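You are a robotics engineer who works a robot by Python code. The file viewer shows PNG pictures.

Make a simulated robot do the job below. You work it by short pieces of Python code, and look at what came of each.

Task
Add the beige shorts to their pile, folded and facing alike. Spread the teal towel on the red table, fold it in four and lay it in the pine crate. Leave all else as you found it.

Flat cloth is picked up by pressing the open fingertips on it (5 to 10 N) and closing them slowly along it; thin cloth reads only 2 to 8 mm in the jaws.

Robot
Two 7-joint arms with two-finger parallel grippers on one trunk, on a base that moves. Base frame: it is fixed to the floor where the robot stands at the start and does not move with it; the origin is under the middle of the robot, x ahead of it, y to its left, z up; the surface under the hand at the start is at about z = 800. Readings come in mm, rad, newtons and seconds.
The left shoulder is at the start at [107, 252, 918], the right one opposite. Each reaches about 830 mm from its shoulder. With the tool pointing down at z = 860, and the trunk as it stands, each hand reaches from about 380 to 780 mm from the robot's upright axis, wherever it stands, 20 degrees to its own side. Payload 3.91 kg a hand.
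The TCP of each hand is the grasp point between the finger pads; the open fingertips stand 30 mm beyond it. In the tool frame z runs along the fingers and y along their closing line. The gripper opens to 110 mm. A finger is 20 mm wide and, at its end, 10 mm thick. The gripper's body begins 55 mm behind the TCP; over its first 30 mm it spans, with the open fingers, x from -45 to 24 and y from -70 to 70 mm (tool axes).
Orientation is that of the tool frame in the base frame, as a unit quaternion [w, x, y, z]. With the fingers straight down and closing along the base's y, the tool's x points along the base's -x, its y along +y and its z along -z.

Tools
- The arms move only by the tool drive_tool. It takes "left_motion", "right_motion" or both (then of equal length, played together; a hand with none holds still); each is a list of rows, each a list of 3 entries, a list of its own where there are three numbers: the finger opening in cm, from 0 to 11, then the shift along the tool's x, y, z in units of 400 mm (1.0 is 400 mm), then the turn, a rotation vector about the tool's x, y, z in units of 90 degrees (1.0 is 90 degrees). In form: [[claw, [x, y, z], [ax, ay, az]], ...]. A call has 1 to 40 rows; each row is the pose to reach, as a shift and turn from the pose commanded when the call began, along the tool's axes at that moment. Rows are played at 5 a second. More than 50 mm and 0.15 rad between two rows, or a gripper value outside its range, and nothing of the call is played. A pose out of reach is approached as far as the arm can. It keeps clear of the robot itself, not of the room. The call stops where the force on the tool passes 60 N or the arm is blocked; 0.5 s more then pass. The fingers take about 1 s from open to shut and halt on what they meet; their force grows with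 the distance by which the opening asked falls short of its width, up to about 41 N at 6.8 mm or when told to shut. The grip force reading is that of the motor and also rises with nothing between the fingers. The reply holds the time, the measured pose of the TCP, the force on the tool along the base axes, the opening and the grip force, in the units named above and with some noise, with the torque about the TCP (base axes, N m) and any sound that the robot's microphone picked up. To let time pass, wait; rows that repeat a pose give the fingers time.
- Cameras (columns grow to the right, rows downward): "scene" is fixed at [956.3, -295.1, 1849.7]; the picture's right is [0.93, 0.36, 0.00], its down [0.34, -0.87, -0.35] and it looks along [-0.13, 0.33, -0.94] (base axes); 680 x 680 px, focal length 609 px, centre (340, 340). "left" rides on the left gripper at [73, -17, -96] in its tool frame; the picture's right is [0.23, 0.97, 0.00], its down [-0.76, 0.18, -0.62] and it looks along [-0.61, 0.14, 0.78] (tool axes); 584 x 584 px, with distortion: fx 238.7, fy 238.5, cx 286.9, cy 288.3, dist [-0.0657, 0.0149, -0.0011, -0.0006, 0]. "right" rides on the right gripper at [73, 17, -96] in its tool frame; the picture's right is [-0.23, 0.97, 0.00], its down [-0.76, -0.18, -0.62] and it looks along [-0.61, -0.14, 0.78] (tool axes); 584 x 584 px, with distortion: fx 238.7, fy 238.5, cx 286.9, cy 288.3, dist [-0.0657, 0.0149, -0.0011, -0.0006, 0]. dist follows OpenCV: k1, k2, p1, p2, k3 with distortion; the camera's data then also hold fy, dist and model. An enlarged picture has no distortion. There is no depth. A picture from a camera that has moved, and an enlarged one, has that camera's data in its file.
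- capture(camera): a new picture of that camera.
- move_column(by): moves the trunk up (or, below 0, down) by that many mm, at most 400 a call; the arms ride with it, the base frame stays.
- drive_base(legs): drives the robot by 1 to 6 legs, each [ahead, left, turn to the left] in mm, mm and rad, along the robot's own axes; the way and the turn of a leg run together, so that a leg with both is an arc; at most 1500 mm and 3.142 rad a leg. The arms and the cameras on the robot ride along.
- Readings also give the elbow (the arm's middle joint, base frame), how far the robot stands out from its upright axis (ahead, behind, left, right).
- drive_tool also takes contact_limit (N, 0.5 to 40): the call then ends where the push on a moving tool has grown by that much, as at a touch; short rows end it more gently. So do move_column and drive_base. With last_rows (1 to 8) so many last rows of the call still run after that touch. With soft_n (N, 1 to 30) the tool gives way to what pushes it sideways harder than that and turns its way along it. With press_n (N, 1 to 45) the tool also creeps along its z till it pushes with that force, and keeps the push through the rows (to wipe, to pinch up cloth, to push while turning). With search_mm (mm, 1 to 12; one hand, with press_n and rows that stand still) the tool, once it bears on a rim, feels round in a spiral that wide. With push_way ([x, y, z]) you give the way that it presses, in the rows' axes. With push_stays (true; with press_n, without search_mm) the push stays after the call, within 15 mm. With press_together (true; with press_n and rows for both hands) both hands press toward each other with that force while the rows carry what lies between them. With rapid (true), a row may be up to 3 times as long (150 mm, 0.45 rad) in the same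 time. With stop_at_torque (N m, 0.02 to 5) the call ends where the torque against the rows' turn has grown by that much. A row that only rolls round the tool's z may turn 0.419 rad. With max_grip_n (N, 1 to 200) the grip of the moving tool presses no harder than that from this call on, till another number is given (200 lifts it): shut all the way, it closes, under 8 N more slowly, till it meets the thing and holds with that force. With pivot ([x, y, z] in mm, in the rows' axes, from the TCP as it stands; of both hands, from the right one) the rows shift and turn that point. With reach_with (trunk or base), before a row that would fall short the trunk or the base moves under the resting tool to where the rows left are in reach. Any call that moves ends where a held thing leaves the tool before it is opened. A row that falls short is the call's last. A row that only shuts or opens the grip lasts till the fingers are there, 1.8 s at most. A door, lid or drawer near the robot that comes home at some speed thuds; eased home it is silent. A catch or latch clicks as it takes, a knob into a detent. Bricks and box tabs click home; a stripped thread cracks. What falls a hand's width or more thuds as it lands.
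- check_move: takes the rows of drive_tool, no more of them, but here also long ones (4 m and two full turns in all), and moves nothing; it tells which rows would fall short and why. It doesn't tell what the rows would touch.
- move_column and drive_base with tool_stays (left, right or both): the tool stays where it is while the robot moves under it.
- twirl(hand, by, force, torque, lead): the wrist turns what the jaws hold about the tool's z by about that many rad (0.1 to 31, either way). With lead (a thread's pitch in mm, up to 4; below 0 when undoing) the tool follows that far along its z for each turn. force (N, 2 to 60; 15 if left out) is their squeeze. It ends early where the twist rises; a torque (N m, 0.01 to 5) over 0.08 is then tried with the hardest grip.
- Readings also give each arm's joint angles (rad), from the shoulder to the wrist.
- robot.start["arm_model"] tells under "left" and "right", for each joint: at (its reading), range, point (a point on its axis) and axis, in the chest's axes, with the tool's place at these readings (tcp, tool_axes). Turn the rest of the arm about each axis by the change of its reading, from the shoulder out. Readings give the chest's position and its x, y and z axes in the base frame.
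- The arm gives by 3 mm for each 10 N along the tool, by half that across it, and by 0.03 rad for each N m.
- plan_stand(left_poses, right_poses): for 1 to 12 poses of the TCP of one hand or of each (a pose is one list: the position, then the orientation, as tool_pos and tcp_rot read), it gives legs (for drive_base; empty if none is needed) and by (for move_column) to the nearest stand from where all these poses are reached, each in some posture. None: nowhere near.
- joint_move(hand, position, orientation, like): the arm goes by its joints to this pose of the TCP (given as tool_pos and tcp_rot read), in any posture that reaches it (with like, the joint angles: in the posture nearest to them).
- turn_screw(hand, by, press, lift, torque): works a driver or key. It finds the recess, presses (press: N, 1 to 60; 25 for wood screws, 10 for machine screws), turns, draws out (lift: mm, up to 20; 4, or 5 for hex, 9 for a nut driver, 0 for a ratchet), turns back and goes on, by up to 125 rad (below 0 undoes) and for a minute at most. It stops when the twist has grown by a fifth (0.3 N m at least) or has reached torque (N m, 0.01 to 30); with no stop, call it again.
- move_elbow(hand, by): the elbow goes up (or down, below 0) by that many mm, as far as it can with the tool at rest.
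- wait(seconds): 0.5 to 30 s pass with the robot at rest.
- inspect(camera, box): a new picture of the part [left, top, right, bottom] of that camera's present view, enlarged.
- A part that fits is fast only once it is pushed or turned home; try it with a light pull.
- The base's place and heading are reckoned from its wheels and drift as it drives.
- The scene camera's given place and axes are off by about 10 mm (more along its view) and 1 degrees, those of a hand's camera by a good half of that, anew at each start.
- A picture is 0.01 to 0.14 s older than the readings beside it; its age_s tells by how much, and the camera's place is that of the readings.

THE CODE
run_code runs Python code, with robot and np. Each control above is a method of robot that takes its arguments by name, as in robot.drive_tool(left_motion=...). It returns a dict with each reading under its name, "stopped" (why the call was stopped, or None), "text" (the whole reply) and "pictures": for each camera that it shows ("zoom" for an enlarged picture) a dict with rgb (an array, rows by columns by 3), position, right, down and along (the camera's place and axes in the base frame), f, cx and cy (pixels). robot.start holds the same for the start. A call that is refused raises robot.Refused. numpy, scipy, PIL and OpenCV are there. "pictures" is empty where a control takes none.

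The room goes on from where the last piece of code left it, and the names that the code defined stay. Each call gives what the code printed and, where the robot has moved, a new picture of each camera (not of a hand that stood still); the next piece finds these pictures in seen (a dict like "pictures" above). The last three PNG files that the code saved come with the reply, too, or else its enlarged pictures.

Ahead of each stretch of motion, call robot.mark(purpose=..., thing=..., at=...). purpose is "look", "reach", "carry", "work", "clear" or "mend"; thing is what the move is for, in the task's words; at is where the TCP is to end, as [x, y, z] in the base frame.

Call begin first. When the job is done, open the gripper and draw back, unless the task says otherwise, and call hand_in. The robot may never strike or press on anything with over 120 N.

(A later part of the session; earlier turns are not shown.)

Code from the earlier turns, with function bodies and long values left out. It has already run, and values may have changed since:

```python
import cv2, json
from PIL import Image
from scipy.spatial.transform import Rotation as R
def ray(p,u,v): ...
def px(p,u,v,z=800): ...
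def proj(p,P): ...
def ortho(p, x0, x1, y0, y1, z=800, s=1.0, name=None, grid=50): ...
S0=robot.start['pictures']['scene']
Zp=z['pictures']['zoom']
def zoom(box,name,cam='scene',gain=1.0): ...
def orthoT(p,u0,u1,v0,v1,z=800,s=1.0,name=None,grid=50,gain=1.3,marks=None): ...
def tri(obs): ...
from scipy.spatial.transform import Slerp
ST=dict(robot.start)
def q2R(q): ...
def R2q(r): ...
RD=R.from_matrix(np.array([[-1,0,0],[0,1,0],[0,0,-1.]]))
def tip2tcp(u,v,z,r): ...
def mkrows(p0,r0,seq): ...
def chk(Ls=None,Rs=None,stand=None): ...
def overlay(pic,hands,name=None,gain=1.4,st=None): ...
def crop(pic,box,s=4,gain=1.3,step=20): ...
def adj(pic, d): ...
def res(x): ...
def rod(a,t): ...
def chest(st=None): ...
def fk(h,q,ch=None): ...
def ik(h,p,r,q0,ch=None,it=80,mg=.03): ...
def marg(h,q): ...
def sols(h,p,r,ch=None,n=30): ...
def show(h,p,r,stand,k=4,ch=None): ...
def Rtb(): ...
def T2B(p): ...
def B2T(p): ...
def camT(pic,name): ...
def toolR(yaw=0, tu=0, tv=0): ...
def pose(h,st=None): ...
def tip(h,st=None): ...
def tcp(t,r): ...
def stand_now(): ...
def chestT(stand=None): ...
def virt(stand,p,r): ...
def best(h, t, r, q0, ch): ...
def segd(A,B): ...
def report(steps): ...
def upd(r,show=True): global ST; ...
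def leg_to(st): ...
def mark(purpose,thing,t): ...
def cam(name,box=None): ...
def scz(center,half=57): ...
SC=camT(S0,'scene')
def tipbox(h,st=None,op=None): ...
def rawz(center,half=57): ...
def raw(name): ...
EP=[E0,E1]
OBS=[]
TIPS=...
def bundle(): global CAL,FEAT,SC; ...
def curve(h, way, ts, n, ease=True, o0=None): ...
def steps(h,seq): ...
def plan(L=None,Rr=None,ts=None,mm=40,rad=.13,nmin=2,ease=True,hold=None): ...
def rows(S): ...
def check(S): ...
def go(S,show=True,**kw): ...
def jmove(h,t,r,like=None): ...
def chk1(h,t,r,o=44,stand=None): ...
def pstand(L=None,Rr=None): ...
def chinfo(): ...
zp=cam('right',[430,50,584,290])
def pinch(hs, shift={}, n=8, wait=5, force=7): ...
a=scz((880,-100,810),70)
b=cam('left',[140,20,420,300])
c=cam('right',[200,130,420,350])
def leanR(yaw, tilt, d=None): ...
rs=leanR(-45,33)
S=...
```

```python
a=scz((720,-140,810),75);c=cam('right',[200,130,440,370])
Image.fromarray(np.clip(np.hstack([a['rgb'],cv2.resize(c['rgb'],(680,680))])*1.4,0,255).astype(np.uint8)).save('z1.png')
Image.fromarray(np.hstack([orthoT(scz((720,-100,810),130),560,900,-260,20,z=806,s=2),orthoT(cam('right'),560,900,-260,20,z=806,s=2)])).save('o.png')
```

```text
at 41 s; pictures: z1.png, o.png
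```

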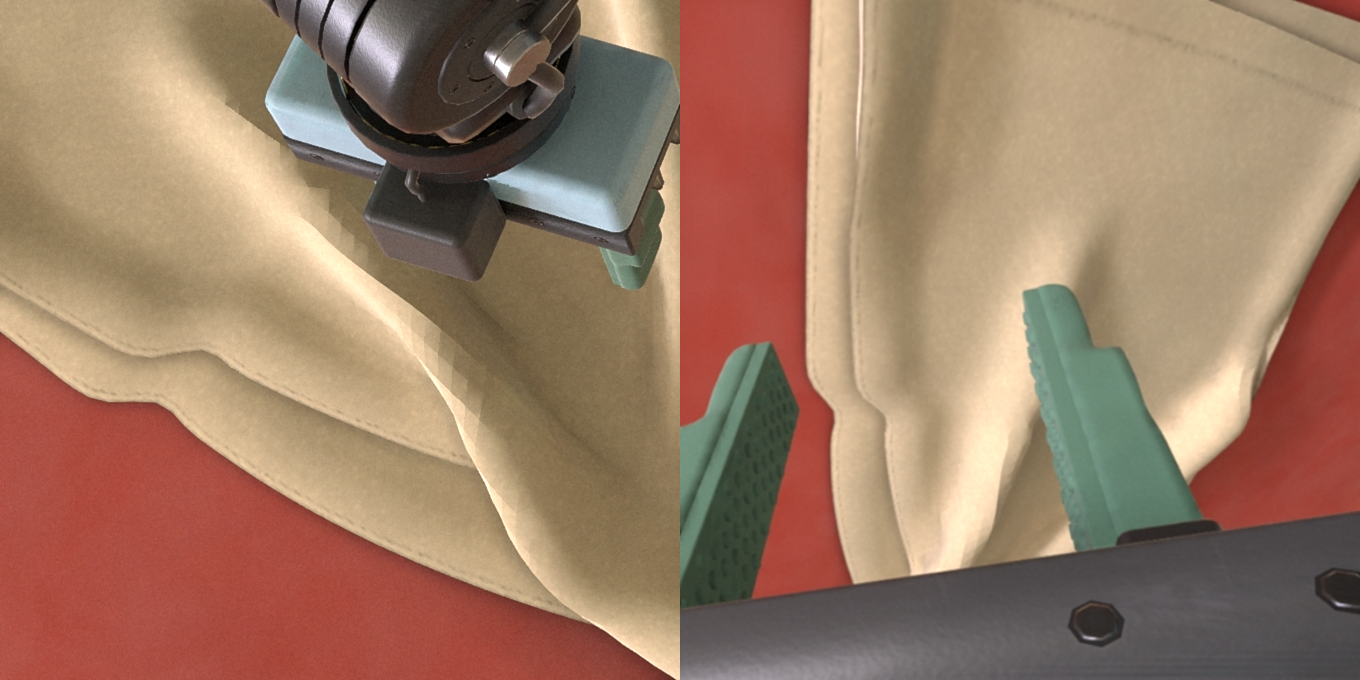

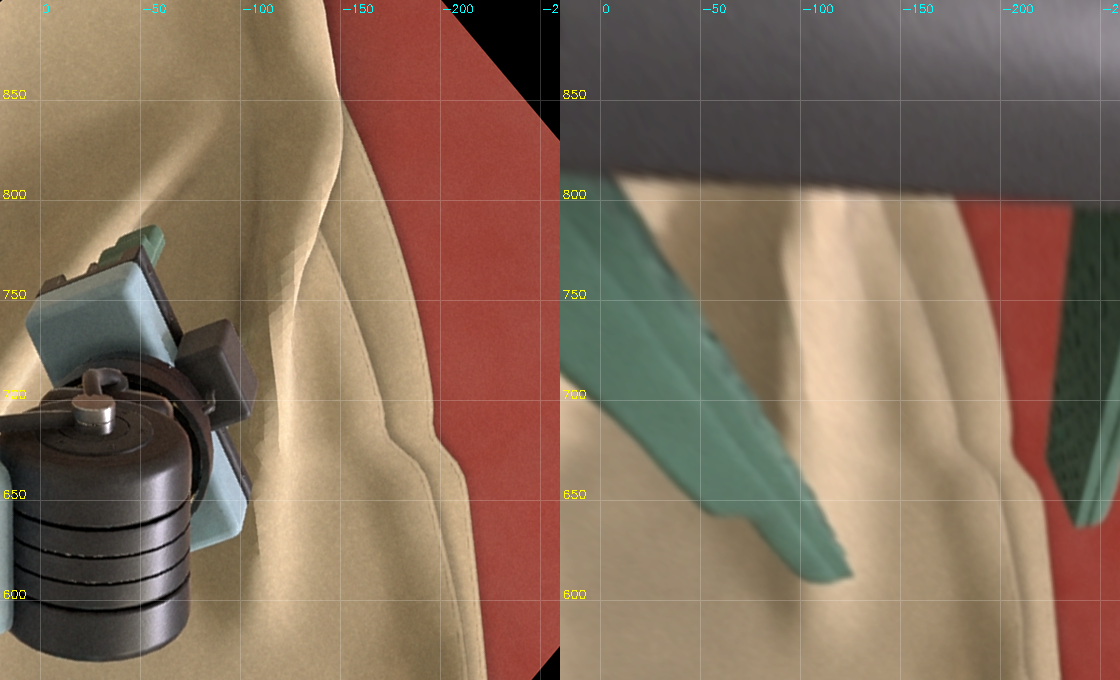

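```python
rL=leanR(-90,0);rR=leanR(108,0)
S=plan(L=[((715,20,875),leanR(-82,5),64),((694,48,840),rL,64)],Rr=[((655,-195,885),leanR(80,8),64),((687,-160,835),rR,64)])
if 'every row' in check(S):
    mark('reach','beige shorts',S['left'][-1][0]);go(S)
Image.fromarray(np.hstack([orthoT(cam('left'),590,800,-80,140,z=808,s=2.6),orthoT(cam('right'),590,800,-260,-40,z=806,s=2.6)])).save('o.png')
Image.fromarray(np.hstack([overlay(scz(tip('left')),['left']),overlay(scz(tip('right')),['right'])])).save('z1.png')
```

```text
check: 15 rows; every row is in reach
t=44.5 stopped=None stand=[189.1 207.5 -31.8]
 left: tip=[694.   48.9 840.4] open=64.4 grip=0.0 F=[-0.2 -0.2  0. ] elbow=[ 721.  355. 1086.] q=[ 2.26  0.56 -1.71  1.77  1.66 -1.48  0.18]
 right: tip=[ 687.4 -160.   835.8] open=64.1 grip=0.0 F=[-0.1 -0.1  0.2] elbow=[ 390. -251. 1056.] q=[ 2.14  0.19 -1.57  1.14  1.57 -1.56 -1.49]
 | left joints allow a turn about the tool's z of: [3.142, -2.793] | right joints allow a turn about the tool's z of: [4.538, -1.396]
at 44 s; pictures: scene, right, left, o.png, z1.png
```

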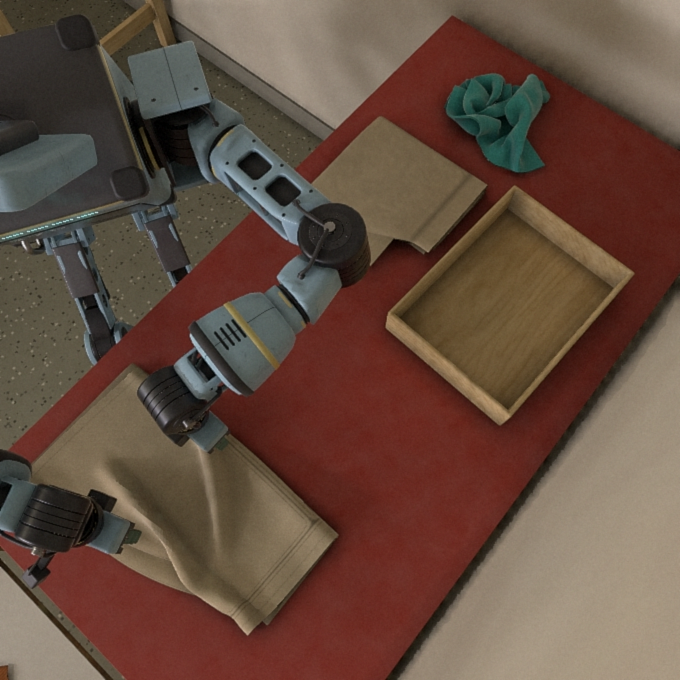

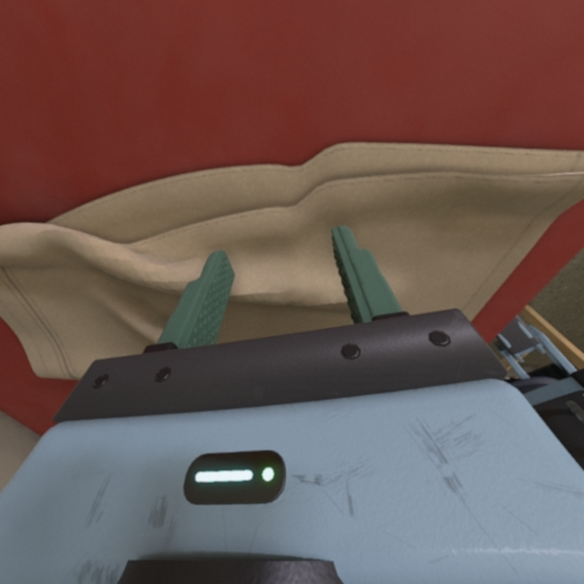

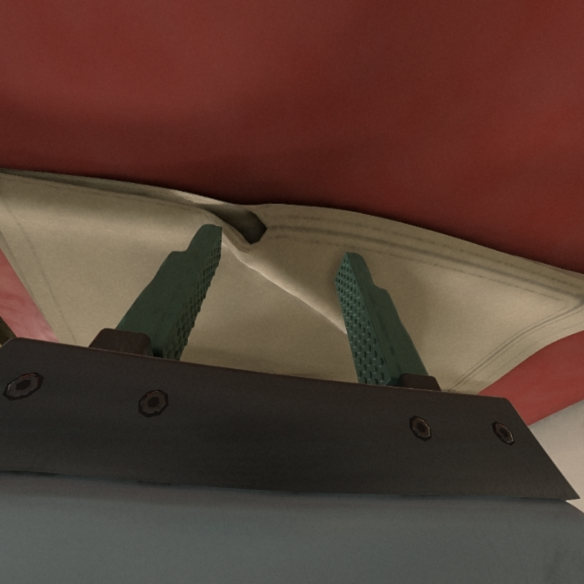

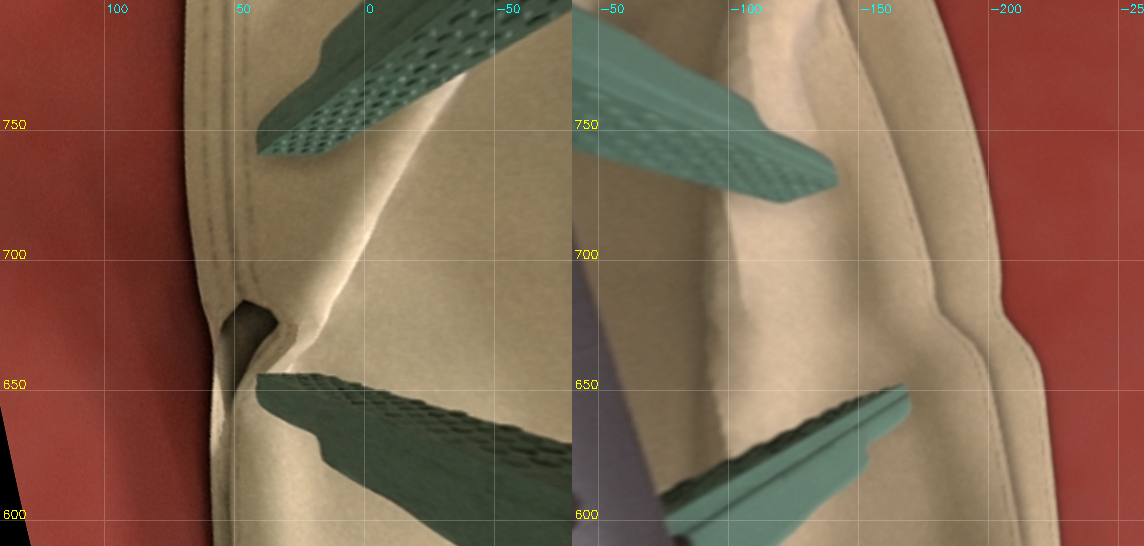

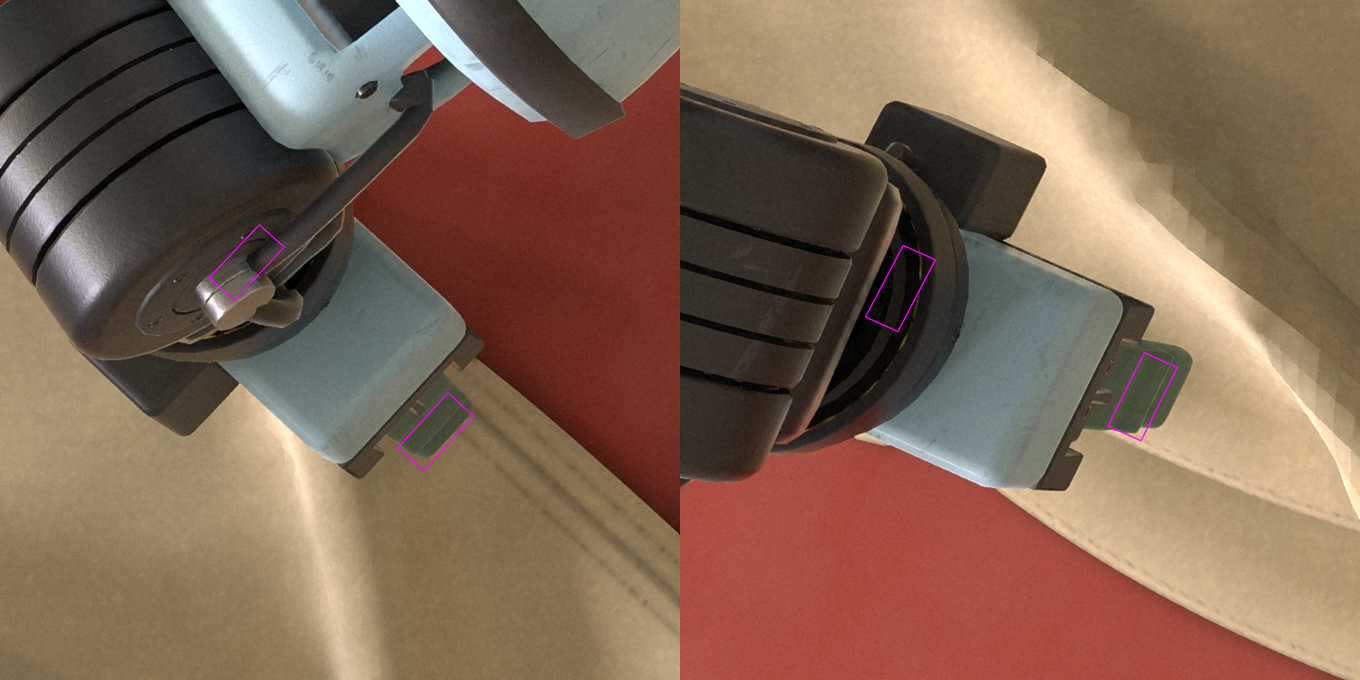

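```python
mark('reach','beige shorts',tcp((694,45,810),rL))
go(plan(L=[((694,45,812),rL,64.4)],Rr=[((687,-164,808),rR,64.1)],mm=14))
pl,_=pose('left');pr,_=pose('right')
rR2=leanR(100,0)
sl=Slerp([0,1],R.concatenate([rR,rR2]))
S={'left':[(pl,rL,64.4)]*10,'right':[(pr,rR,64.1)]*3+[(pr+np.array([0,-24*f,0]),sl(f),64.1) for f in np.linspace(0,1,8)[1:]]}
mark('work','beige shorts',S['right'][-1][0])
go(S,press_n=3)
Image.fromarray(np.hstack([orthoT(cam('left'),590,800,-80,140,z=808,s=2.6),orthoT(cam('right'),590,800,-260,-40,z=806,s=2.6)])).save('o.png')
orthoT(cam('scene'),400,1100,-330,260,z=806,s=1.3,name='o2.png');
```

```text
t=45.5 stopped=None stand=[189.1 207.5 -31.7]
 left: tip=[693.7  44.3 812.2] open=64.4 grip=0.1 F=[-0.1  0.1  0.2] elbow=[ 722.  349. 1070.] q=[ 2.21  0.55 -1.73  1.76  1.6  -1.44  0.2 ]
 right: tip=[ 687.3 -163.8  807.4] open=64.1 grip=0.0 F=[-0.2 -0.2 -0.1] elbow=[ 392. -249. 1045.] q=[ 2.12  0.18 -1.62  1.11  1.57 -1.52 -1.51]
 | left joints allow a turn about the tool's z of: [3.142, -2.793] | right joints allow a turn about the tool's z of: [4.538, -1.396]
t=47.9 stopped=None stand=[189.1 207.5 -31.8]
 left: tip=[693.7  44.6 809.3] open=64.4 grip=0.3 F=[0.2 0.2 2.8] elbow=[ 722.  349. 1069.] q=[ 2.2   0.55 -1.73  1.77  1.59 -1.44  0.19]
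 right: tip=[ 687.3 -187.5  803.3] open=64.1 grip=0.5 F=[-0.7  1.5  2.5] elbow=[ 387. -255. 1041.] q=[ 2.1   0.21 -1.61  1.08  1.56 -1.51 -1.43]
 | left joints allow a turn about the tool's z of: [3.142, -2.793] | right joints allow a turn about the tool's z of: [4.363, -1.571]
at 48 s; pictures: scene, right, left, o.png, o2.png
```

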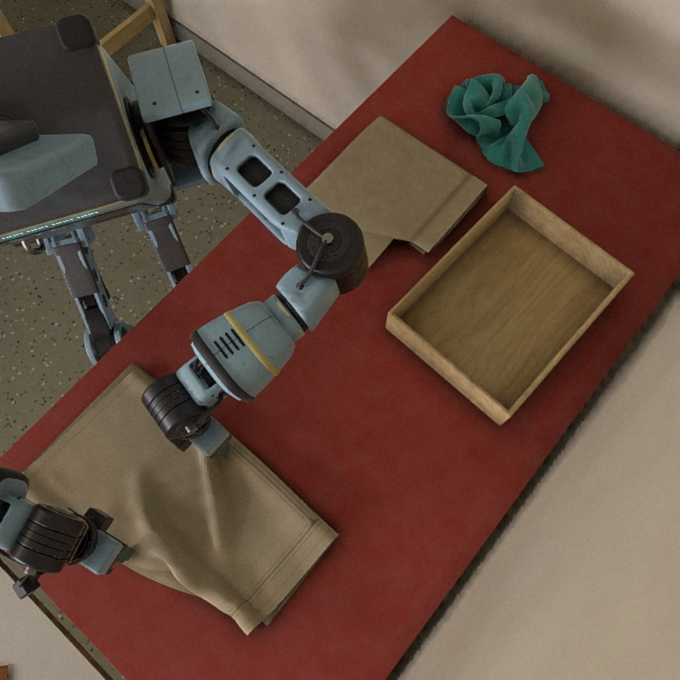

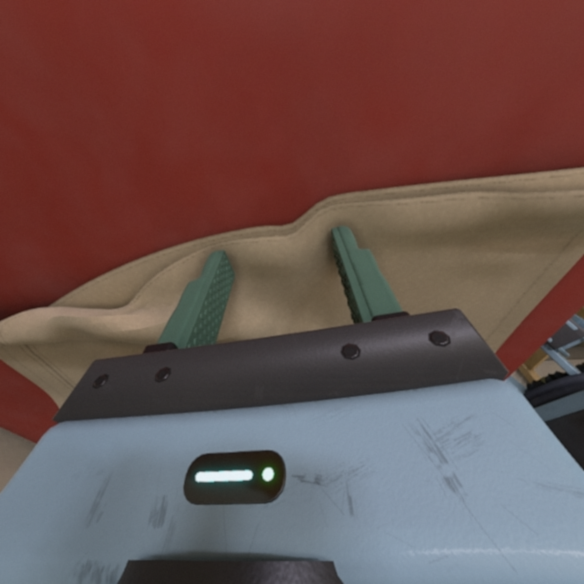

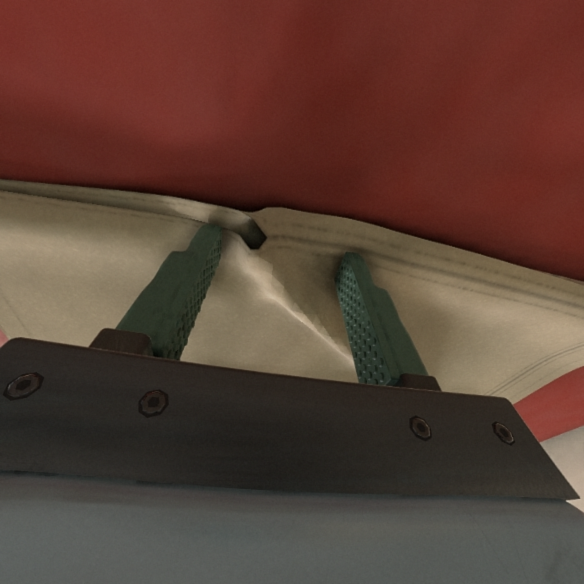

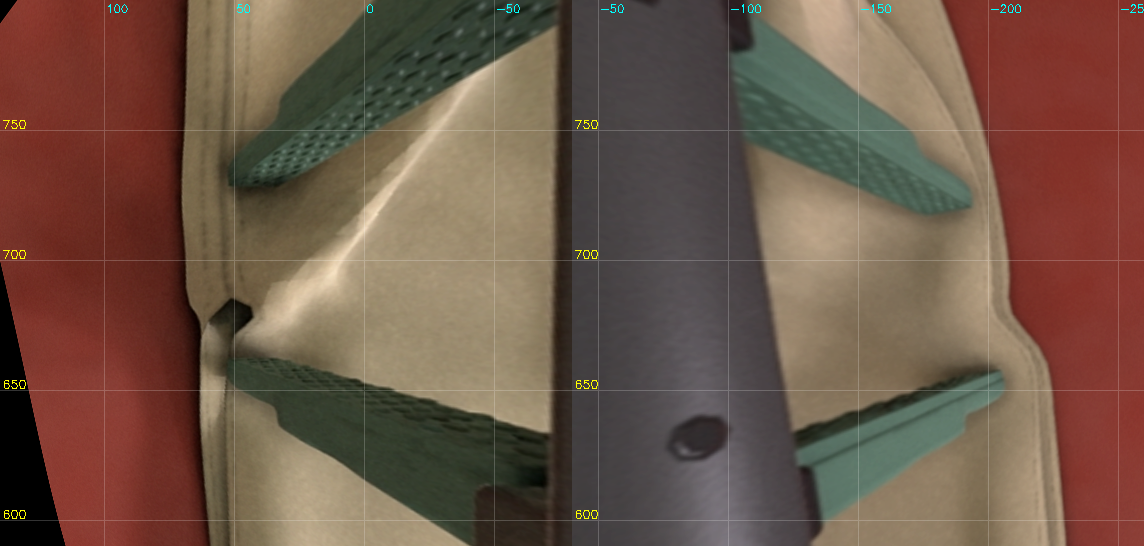

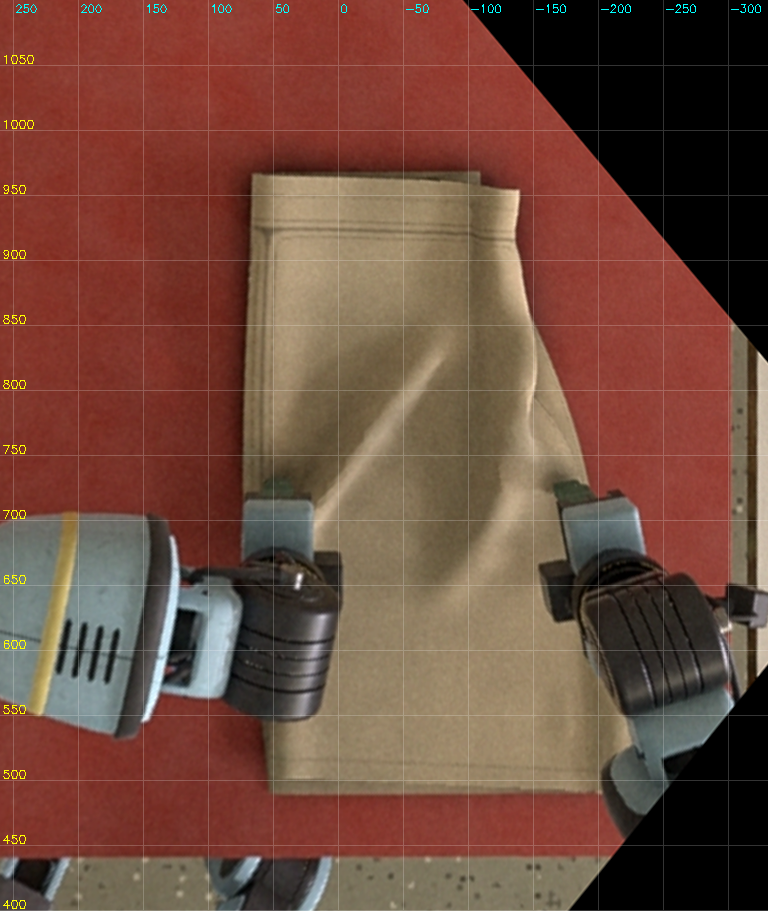

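```python
mark('work','beige shorts',pose('left')[0])
pinch(['left','right'],n=10,wait=3,force=9)
Image.fromarray(np.clip(np.hstack([cam('left',[190,140,380,330])['rgb'],cam('right',[190,140,380,330])['rgb']])*1.4,0,255).astype(np.uint8)).save('z1.png')
orthoT(cam('scene'),400,1100,-330,260,z=806,s=1.3,name='o2.png');
```

```text
t=53.2 stopped=None stand=[189.1 207.5 -31.7]
 left: tip=[693.5  43.6 807.9] open=9.0 grip=26.8 F=[ 0.5 -2.2  9. ] elbow=[ 723.  349. 1067.] q=[ 2.2   0.55 -1.72  1.77  1.58 -1.44  0.19]
 right: tip=[ 687.6 -186.7  803.4] open=8.4 grip=24.2 F=[0.7 2.  9.1] elbow=[ 386. -256. 1040.] q=[ 2.1   0.21 -1.6   1.08  1.56 -1.51 -1.43]
 | left joints allow a turn about the tool's z of: [3.142, -2.793] | right joints allow a turn about the tool's z of: [4.363, -1.571]
at 53 s; pictures: scene, right, left, z1.png, o2.png
```

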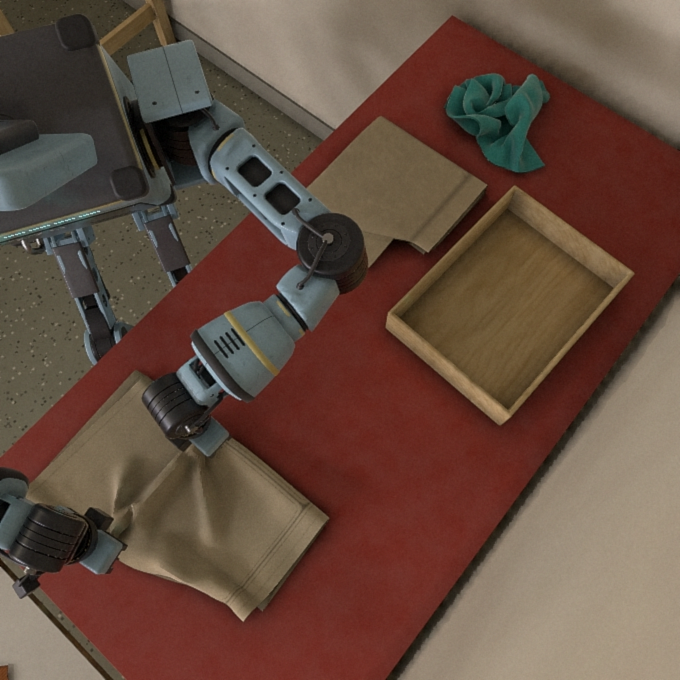

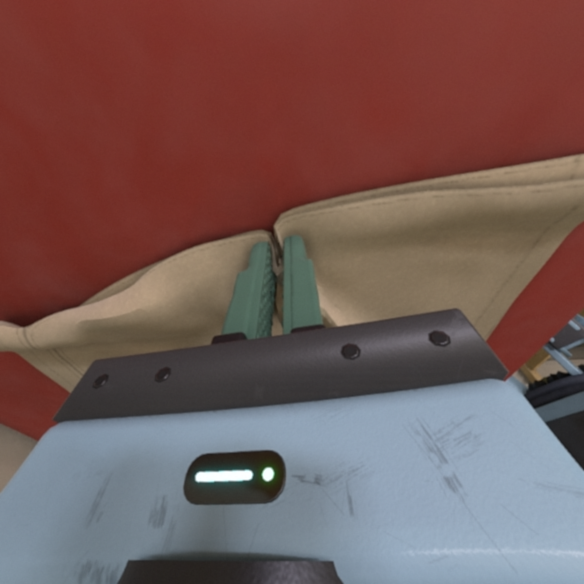

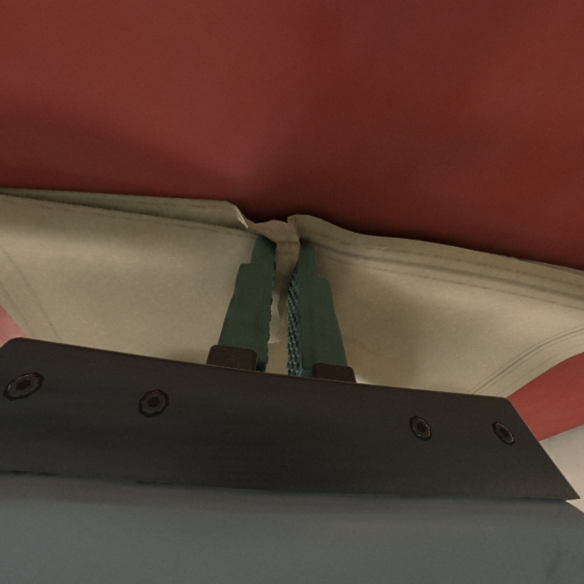

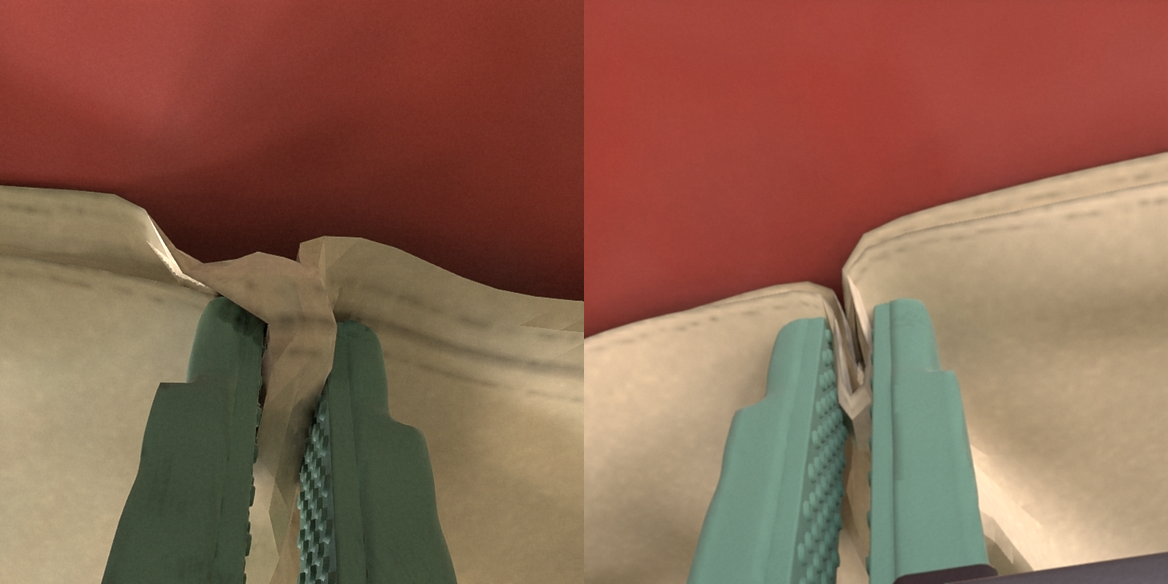

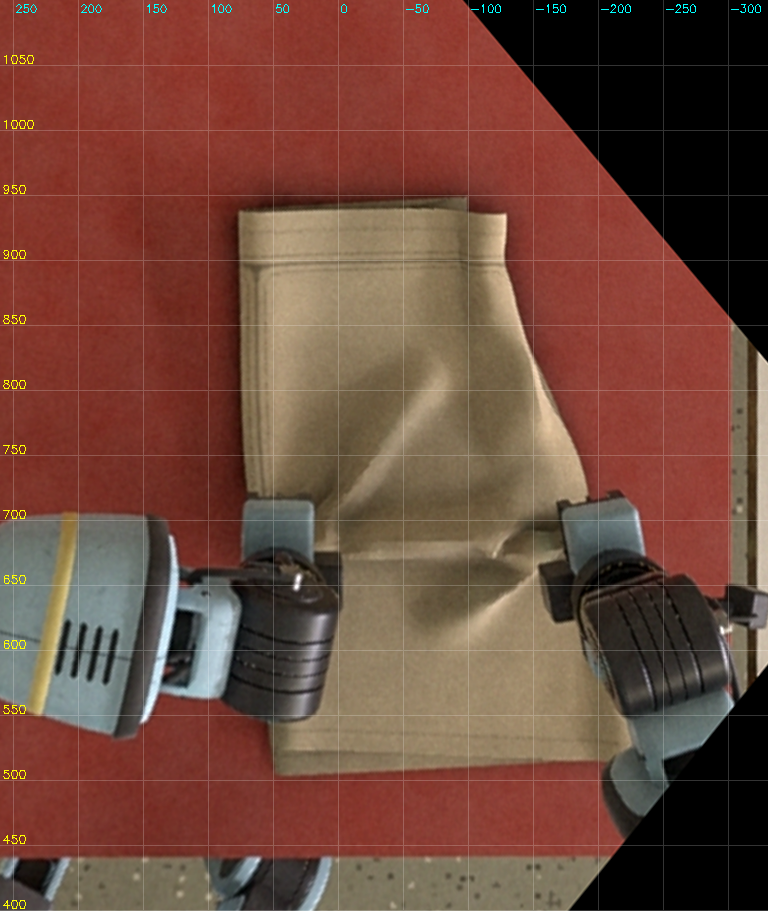

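```python
ZpT=camT(Zp,'scene')
for nm,a,b in [('waist corner',(459,471),(420,517)),('fold corner',(40,322),(523,95)),('hemB',(271,521),(336,482)),('hemA',(234,532),(313,472))]:
    P=tri([(ZpT,*a),(zp,*b)]);print(nm,P.round(),(proj(ZpT,P)-a).round(1))
for nm,a in [('near left',(312,49)),('far left',(642,264)),('far right',(459,471)),('near right',(40,322))]: print(nm,px(ZpT,*a,830).round())
print('baseboard',px(SC,322,139,0).round(),px(SC,230,74,0).round(),px(SC,200,52,0).round())
def lay(tilt): return toolR(-90,tilt,0),toolR(100,tilt,0)
QA={'left':np.array(ST['left_joint angles']),'right':np.array(ST['right_joint angles'])}
for st in [(40,500,10),(40,540,0),(60,450,15)]:
    report([(nm,st,((u,728,z),lay(t)[0]),((u,498,z),lay(t)[1])) for nm,u,z,t in [('carry',720,1125,40),('start',775,1095,42),('mid',640,965,48),('end',524,852,55),('off',470,890,55)]])
```

```text
waist corner [770. 566. 822.] [0.  1.5]
fold corner [505. 478. 828.] [0.6 1.9]
hemB [703. 466. 821.] [-0.   1.5]
hemA [690. 446. 818.] [-0.   1.9]
near left [504. 753. 830.]
far left [771. 755. 830.]
far right [772. 563. 830.]
near right [505. 478. 830.]
baseboard [  -3. 1115.    0.] [-475. 1119.    0.] [-642. 1124.    0.]
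carry (40, 500, 10)
   left m=0.52 q=[ 2.45  0.35 -1.32  1.22  1.27 -1.47 -0.88] elbow=[ 359.  900. 1161.]
   right m=0.37 q=[ 2.59  0.36 -1.52  1.37  1.3  -1.59 -0.59] elbow=[ 461.  229. 1198.]  gap 230
start (40, 500, 10)
   left m=0.61 q=[ 2.33  0.22 -1.2   0.99  1.09 -1.4  -1.01] elbow=[ 384.  864. 1128.]
   right m=0.49 q=[ 2.48  0.32 -1.48  1.22  1.16 -1.5  -0.69] elbow=[ 476.  246. 1165.]  gap 230
mid (40, 500, 10)
   left m=0.69 q=[ 2.21  0.66 -1.48  1.95  0.91 -1.32 -0.39] elbow=[ 318.  990. 1077.]
   right m=0.48 q=[ 2.48  0.48 -1.77  2.01  1.   -1.52 -0.  ] elbow=[ 472.  192. 1154.]  gap 230
end (40, 500, 10)
   left m=0.63 q=[ 2.19  0.79 -1.94  2.42  0.36 -1.36  0.15] elbow=[ 287. 1020. 1058.]
   right m=0.37 q=[ 2.53  0.16 -2.18  2.34  0.8  -1.64  0.74] elbow=[ 475.  292. 1167.]  gap 230
off (40, 500, 10)
   left m=-1.00 q=[ 2.19  0.79 -1.94  2.42  0.36 -1.36  0.15] elbow=[ 287. 1020. 1058.]
   right m=0.29 q=[ 2.68  0.06 -2.08  2.47  1.02 -1.68  0.87] elbow=[ 450.  323. 1213.]  gap 230
carry (40, 540, 0)
   left m=0.46 q=[ 2.51  0.55 -1.39  1.44  1.29 -1.53 -0.71] elbow=[ 396.  942. 1167.]
   right m=0.44 q=[ 2.53  0.2  -1.42  1.23  1.26 -1.55 -0.73] elbow=[ 424.  253. 1186.]  gap 230
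start (40, 540, 0)
   left m=0.57 q=[ 2.39  0.47 -1.34  1.27  1.16 -1.44 -0.8 ] elbow=[ 417.  919. 1139.]
   right m=0.52 q=[ 2.43  0.12 -1.39  1.03  1.13 -1.45 -0.85] elbow=[ 437.  278. 1156.]  gap 230
mid (40, 540, 0)
   left m=0.61 q=[ 2.36  0.82 -1.64  2.11  0.93 -1.36 -0.19] elbow=[ 363. 1015. 1108.]
   right m=0.55 q=[ 2.41  0.38 -1.69  1.91  0.96 -1.46 -0.14] elbow=[ 429.  194. 1136.]  gap 230
end (40, 540, 0)
   left m=-1.00 q=[ 2.36  0.82 -1.64  2.11  0.93 -1.36 -0.19] elbow=[ 363. 1015. 1108.]
   right m=0.42 q=[ 2.49  0.15 -2.14  2.3   0.7  -1.56  0.59] elbow=[ 436.  263. 1156.]  gap 283
off (40, 540, 0)
   left m=-1.00 q=[ 2.36  0.82 -1.64  2.11  0.93 -1.36 -0.19] elbow=[ 363. 1015. 1108.]
   right m=0.35 q=[ 2.6   0.1  -2.04  2.46  0.87 -1.66  0.7 ] elbow=[ 423.  283. 1193.]  gap 288
carry (60, 450, 15)
   left m=0.53 q=[ 2.44  0.34 -1.3   1.21  1.3  -1.45 -0.97] elbow=[ 345.  877. 1158.]
   right m=0.35 q=[ 2.61  0.37 -1.53  1.44  1.3  -1.66 -0.47] elbow=[ 501.  214. 1203.]  gap 230
start (60, 450, 15)
   left m=0.62 q=[ 2.35  0.22 -1.25  0.98  1.19 -1.34 -1.08] elbow=[ 370.  842. 1134.]
   right m=0.43 q=[ 2.49  0.35 -1.5   1.31  1.16 -1.58 -0.57] elbow=[ 515.  225. 1170.]  gap 230
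mid (60, 450, 15)
   left m=0.75 q=[ 2.17  0.69 -1.44  1.95  0.93 -1.26 -0.5 ] elbow=[ 288.  968. 1068.]
   right m=0.40 q=[ 2.56  0.42 -1.84  2.03  1.07 -1.56  0.15] elbow=[ 510.  198. 1178.]  gap 230
end (60, 450, 15)
   left m=0.76 q=[ 2.06  0.9  -1.79  2.42  0.35 -1.24 -0.05] elbow=[ 228. 1009. 1031.]
   right m=0.36 q=[ 2.58  0.03 -2.18  2.31  0.96 -1.65  0.87] elbow=[ 495.  323. 1183.]  gap 230
off (60, 450, 15)
   left m=-1.00 q=[ 2.06  0.9  -1.79  2.42  0.35 -1.24 -0.05] elbow=[ 228. 1009. 1031.]
   right m=0.29 q=[ 2.68 -0.05 -2.03  2.41  1.17 -1.72  0.97] elbow=[ 470.  345. 1215.]  gap 230
at 53 s; pictures: none, as the robot has not moved
```

```python
st3=(-10,450,12)
report([(nm,st3,((u,728,z),lay(t)[0]),((u,498,z),lay(t)[1])) for nm,u,z,t in [('start',780,1100,42),('end',524,852,55),('off',470,890,52)]])
S=plan(L=[((696,42,950),toolR(-92,10,0),0),((712,36,1125),toolR(-97,30,0),0)],Rr=[((686,-187,950),toolR(98,10,0),0),((680,-191,1125),toolR(93,30,0),0)],mm=32)
if 'every row' in check(S):
    mark('carry','beige shorts',S['left'][-1][0]);go(S)
Image.fromarray(np.clip(scz((700,-70,1000),150)['rgb']*1.3,0,255).astype(np.uint8)).save('z1.png')
```

```text
start (-10, 450, 12)
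   left m=-1.00 q=[ 2.2   0.55 -1.72  1.77  1.58 -1.44  0.19] elbow=[ 276.  921. 1068.]
   right m=0.48 q=[ 2.47  0.08 -1.49  0.73  1.16 -1.4  -0.89] elbow=[ 427.  289. 1165.]  gap 336
end (-10, 450, 12)
   left m=0.83 q=[ 1.95  0.88 -1.62  2.22  0.42 -1.18 -0.18] elbow=[ 191.  994. 1010.]
   right m=0.42 q=[ 2.46  0.17 -2.12  2.12  0.79 -1.59  0.56] elbow=[ 440.  256. 1144.]  gap 230
off (-10, 450, 12)
   left m=0.76 q=[ 2.21  0.96 -1.77  2.42  0.59 -1.25 -0.1 ] elbow=[ 173. 1008. 1065.]
   right m=0.37 q=[ 2.57  0.14 -2.02  2.25  1.   -1.63  0.63] elbow=[ 424.  266. 1184.]  gap 230
check: 13 rows; every row is in reach
t=56.4 stopped=None stand=[189.1 207.5 -31.7]
 left: tip=[ 714.6   35.2 1120. ] open=8.1 grip=23.8 F=[-0.6 -0.8 -1.6] elbow=[ 665.  327. 1237.] q=[ 2.74  0.39 -1.56  1.64  1.63 -1.88  0.04]
 right: tip=[ 681.5 -189.4 1119.6] open=7.0 grip=17.9 F=[-0.1  0.6 -1.1] elbow=[ 317. -294. 1174.] q=[ 2.5   0.42 -1.33  1.37  1.59 -1.55 -1.18]
 | left joints allow a turn about the tool's z of: [2.967, -2.967] | right joints allow a turn about the tool's z of: [4.189, -1.745]
at 56 s; pictures: scene, right, left, z1.png
```

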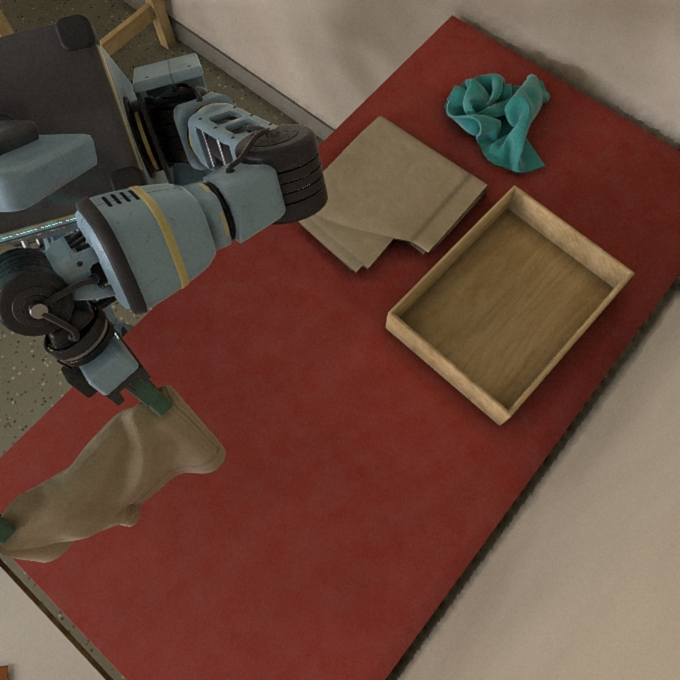

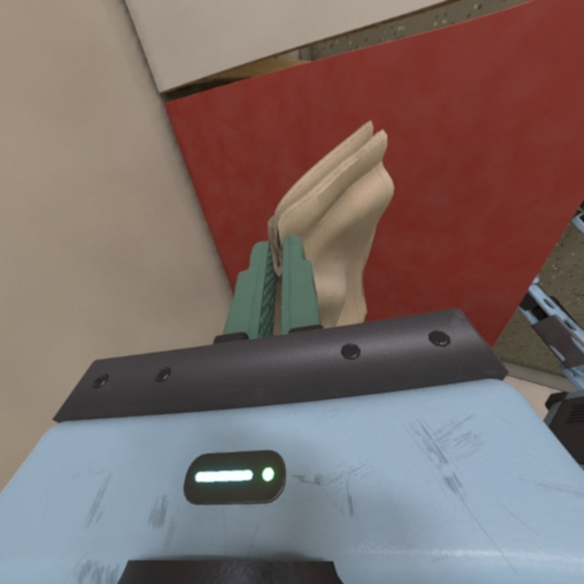

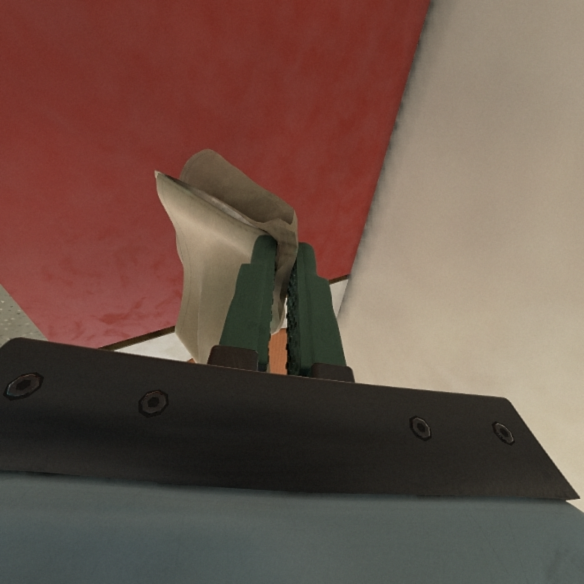

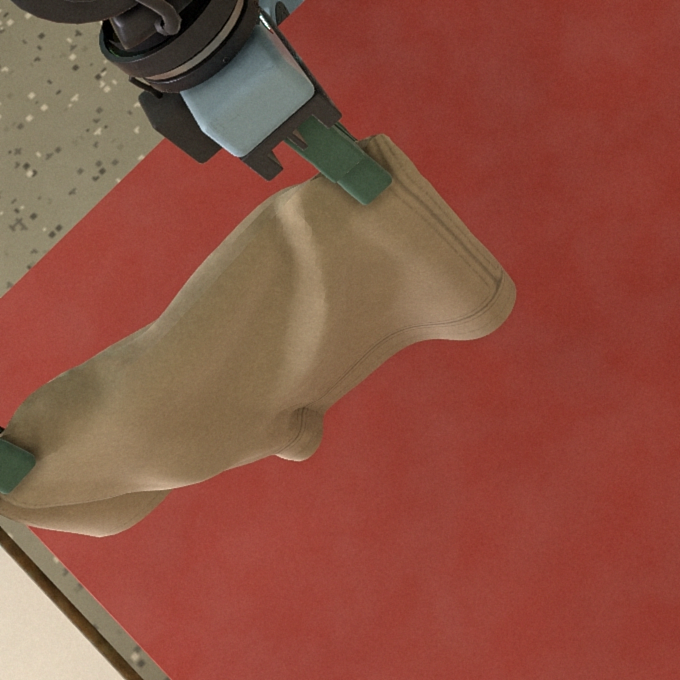

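```python
def arc_preview(lg,pts):
    s=stand_now();Ri=R.from_euler('z',-np.radians(s[2]));loc=[Ri.apply(np.array(p)-[s[0],s[1],0]) for p in pts]
    for f in np.linspace(0,1,6):
        th=lg[2]*f+1e-9;Vm=np.array([[np.sin(th),-(1-np.cos(th))],[1-np.cos(th),np.sin(th)]])/th
        d=R.from_euler('z',np.radians(s[2])).apply(np.r_[Vm@np.array(lg[:2])*f,0])+[s[0],s[1],0];Rr=R.from_euler('z',np.radians(s[2])+th)
        out=[(d+Rr.apply(a)) for a in loc];print(d[:2].round(),[o.round().tolist() for o in out])
    return out
st3=(18,470,10);lg=leg_to(st3);print(lg)
out=arc_preview(lg,[pose('left')[0],tip('right'),B2T(ST['left_elbow'])])
mark('carry','beige shorts',out[0])
upd(robot.drive_base(legs=[lg]))
zl=rawz(tip('left'));zr=rawz(tip('right'))
Image.fromarray(np.hstack([overlay(camT(zl,'scene'),['left']),overlay(camT(zr,'scene'),['right'])])).save('z1.png')
```

```text
[-222.27106301533013, 230.71892736254628, 0.7276770335429174]
[189. 207.] [[700.0, 35.0, 1146.0], [681.0, -189.0, 1120.0], [665.0, 327.0, 1237.0]]
[171. 269.] [[701.0, 172.0, 1146.0], [716.0, -52.0, 1120.0], [625.0, 456.0, 1237.0]]
[144. 327.] [[683.0, 308.0, 1146.0], [730.0, 88.0, 1120.0], [566.0, 578.0, 1237.0]]
[109. 381.] [[645.0, 440.0, 1146.0], [723.0, 229.0, 1120.0], [490.0, 691.0, 1237.0]]
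[ 67. 429.] [[588.0, 565.0, 1146.0], [696.0, 368.0, 1120.0], [399.0, 791.0, 1237.0]]
[ 18. 470.] [[514.0, 681.0, 1146.0], [650.0, 501.0, 1120.0], [294.0, 876.0, 1237.0]]
t=59.6 stopped=None stand=[ 16.3 480.1  11.7]
 left: tip=[ 513.1  712.2 1119.7] open=8.1 grip=23.4 F=[-0.2 -0.5 -1.6] elbow=[ 278.  892. 1237.] q=[ 2.74  0.39 -1.56  1.64  1.63 -1.88  0.04]
 right: tip=[ 643.4  527.5 1120. ] open=7.0 grip=16.6 F=[-0.3  0.2 -0.7] elbow=[ 451.  201. 1174.] q=[ 2.5   0.42 -1.33  1.37  1.59 -1.55 -1.17]
at 60 s; pictures: scene, right, left, z1.png
```

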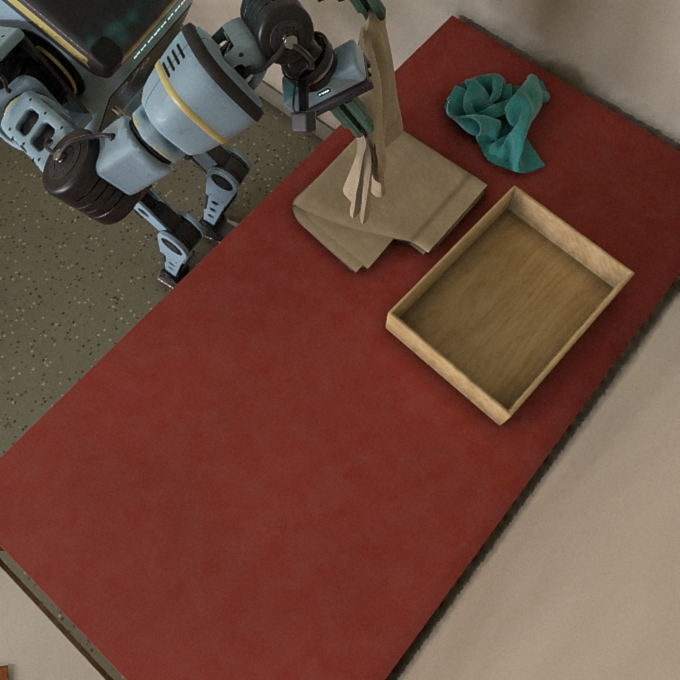

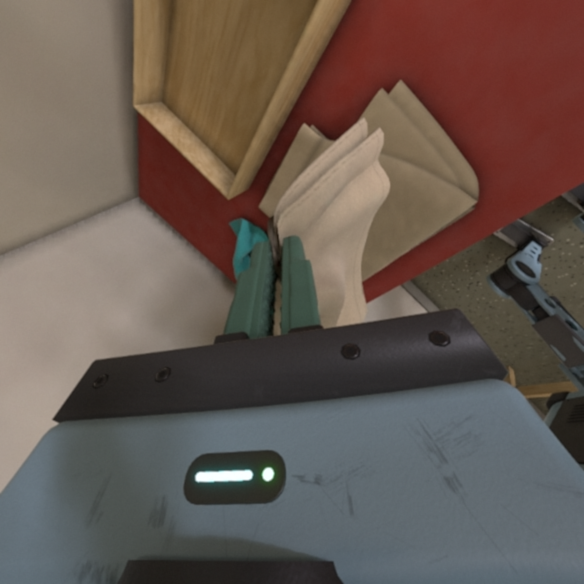

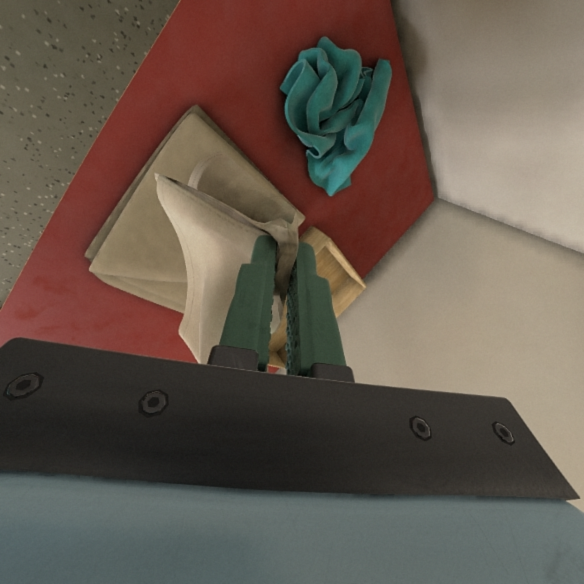

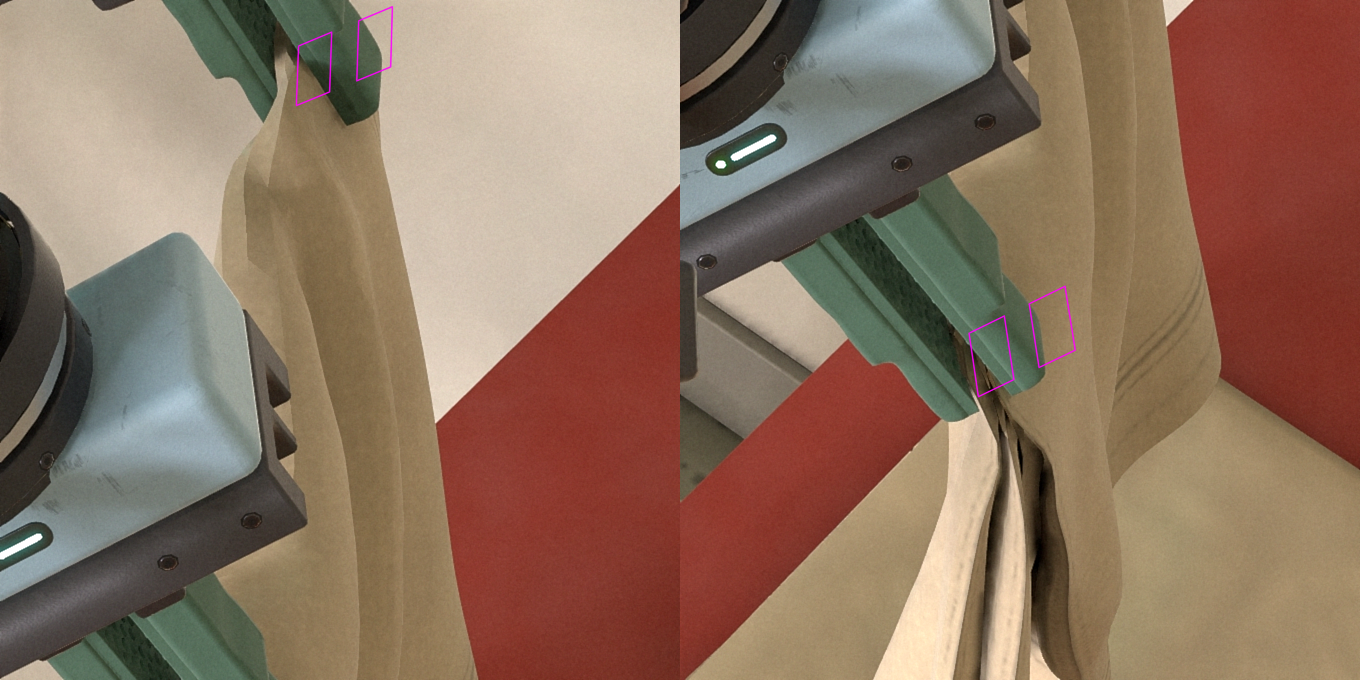

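```python
def toolpt(h,pic,uv):
    o=ST[h+'_opening']/2;p,r=pose(h);C=camT(pic,'scene')
    c=[(x,sg*(o+y),30) for sg in(-1,1) for x,y in((-10,0),(10,0),(10,10),(-10,10))]
    return min(c,key=lambda t:np.linalg.norm(proj(C,p+r.apply(t))-uv))
L2=raw('left');R2=raw('right');EP.append(dict(ST));ep=len(EP)-1
for h,pic,pr_,sn in [('left',zl,(357,81),(346,125)),('right',zr,(359,367),(331,396)),('right',zr,(333,380),(299,411))]:
    t=toolpt(h,pic,pr_);print(h,t);TIPS.append((ep,pic,h,t,sn,6))
for nm,s in dict(pNL=(380.9,115.9),pFL=(487.7,185.4),crNL=(514.5,186),crFL=(634.5,273)).items(): OBS.append((0,'scene',S0,nm,s))
Image.fromarray(np.hstack([crop(L2,[70,80,330,300],3),crop(R2,[120,60,430,280],3)])).save('z1.png')
Image.fromarray(crop(S0,[360,100,660,300],4)).save('z2.png')
```

```text
left (-10, 4.05, 30)
right (10, -3.5, 30)
right (10, 3.5, 30)
at 61 s; pictures: z1.png, z2.png
```

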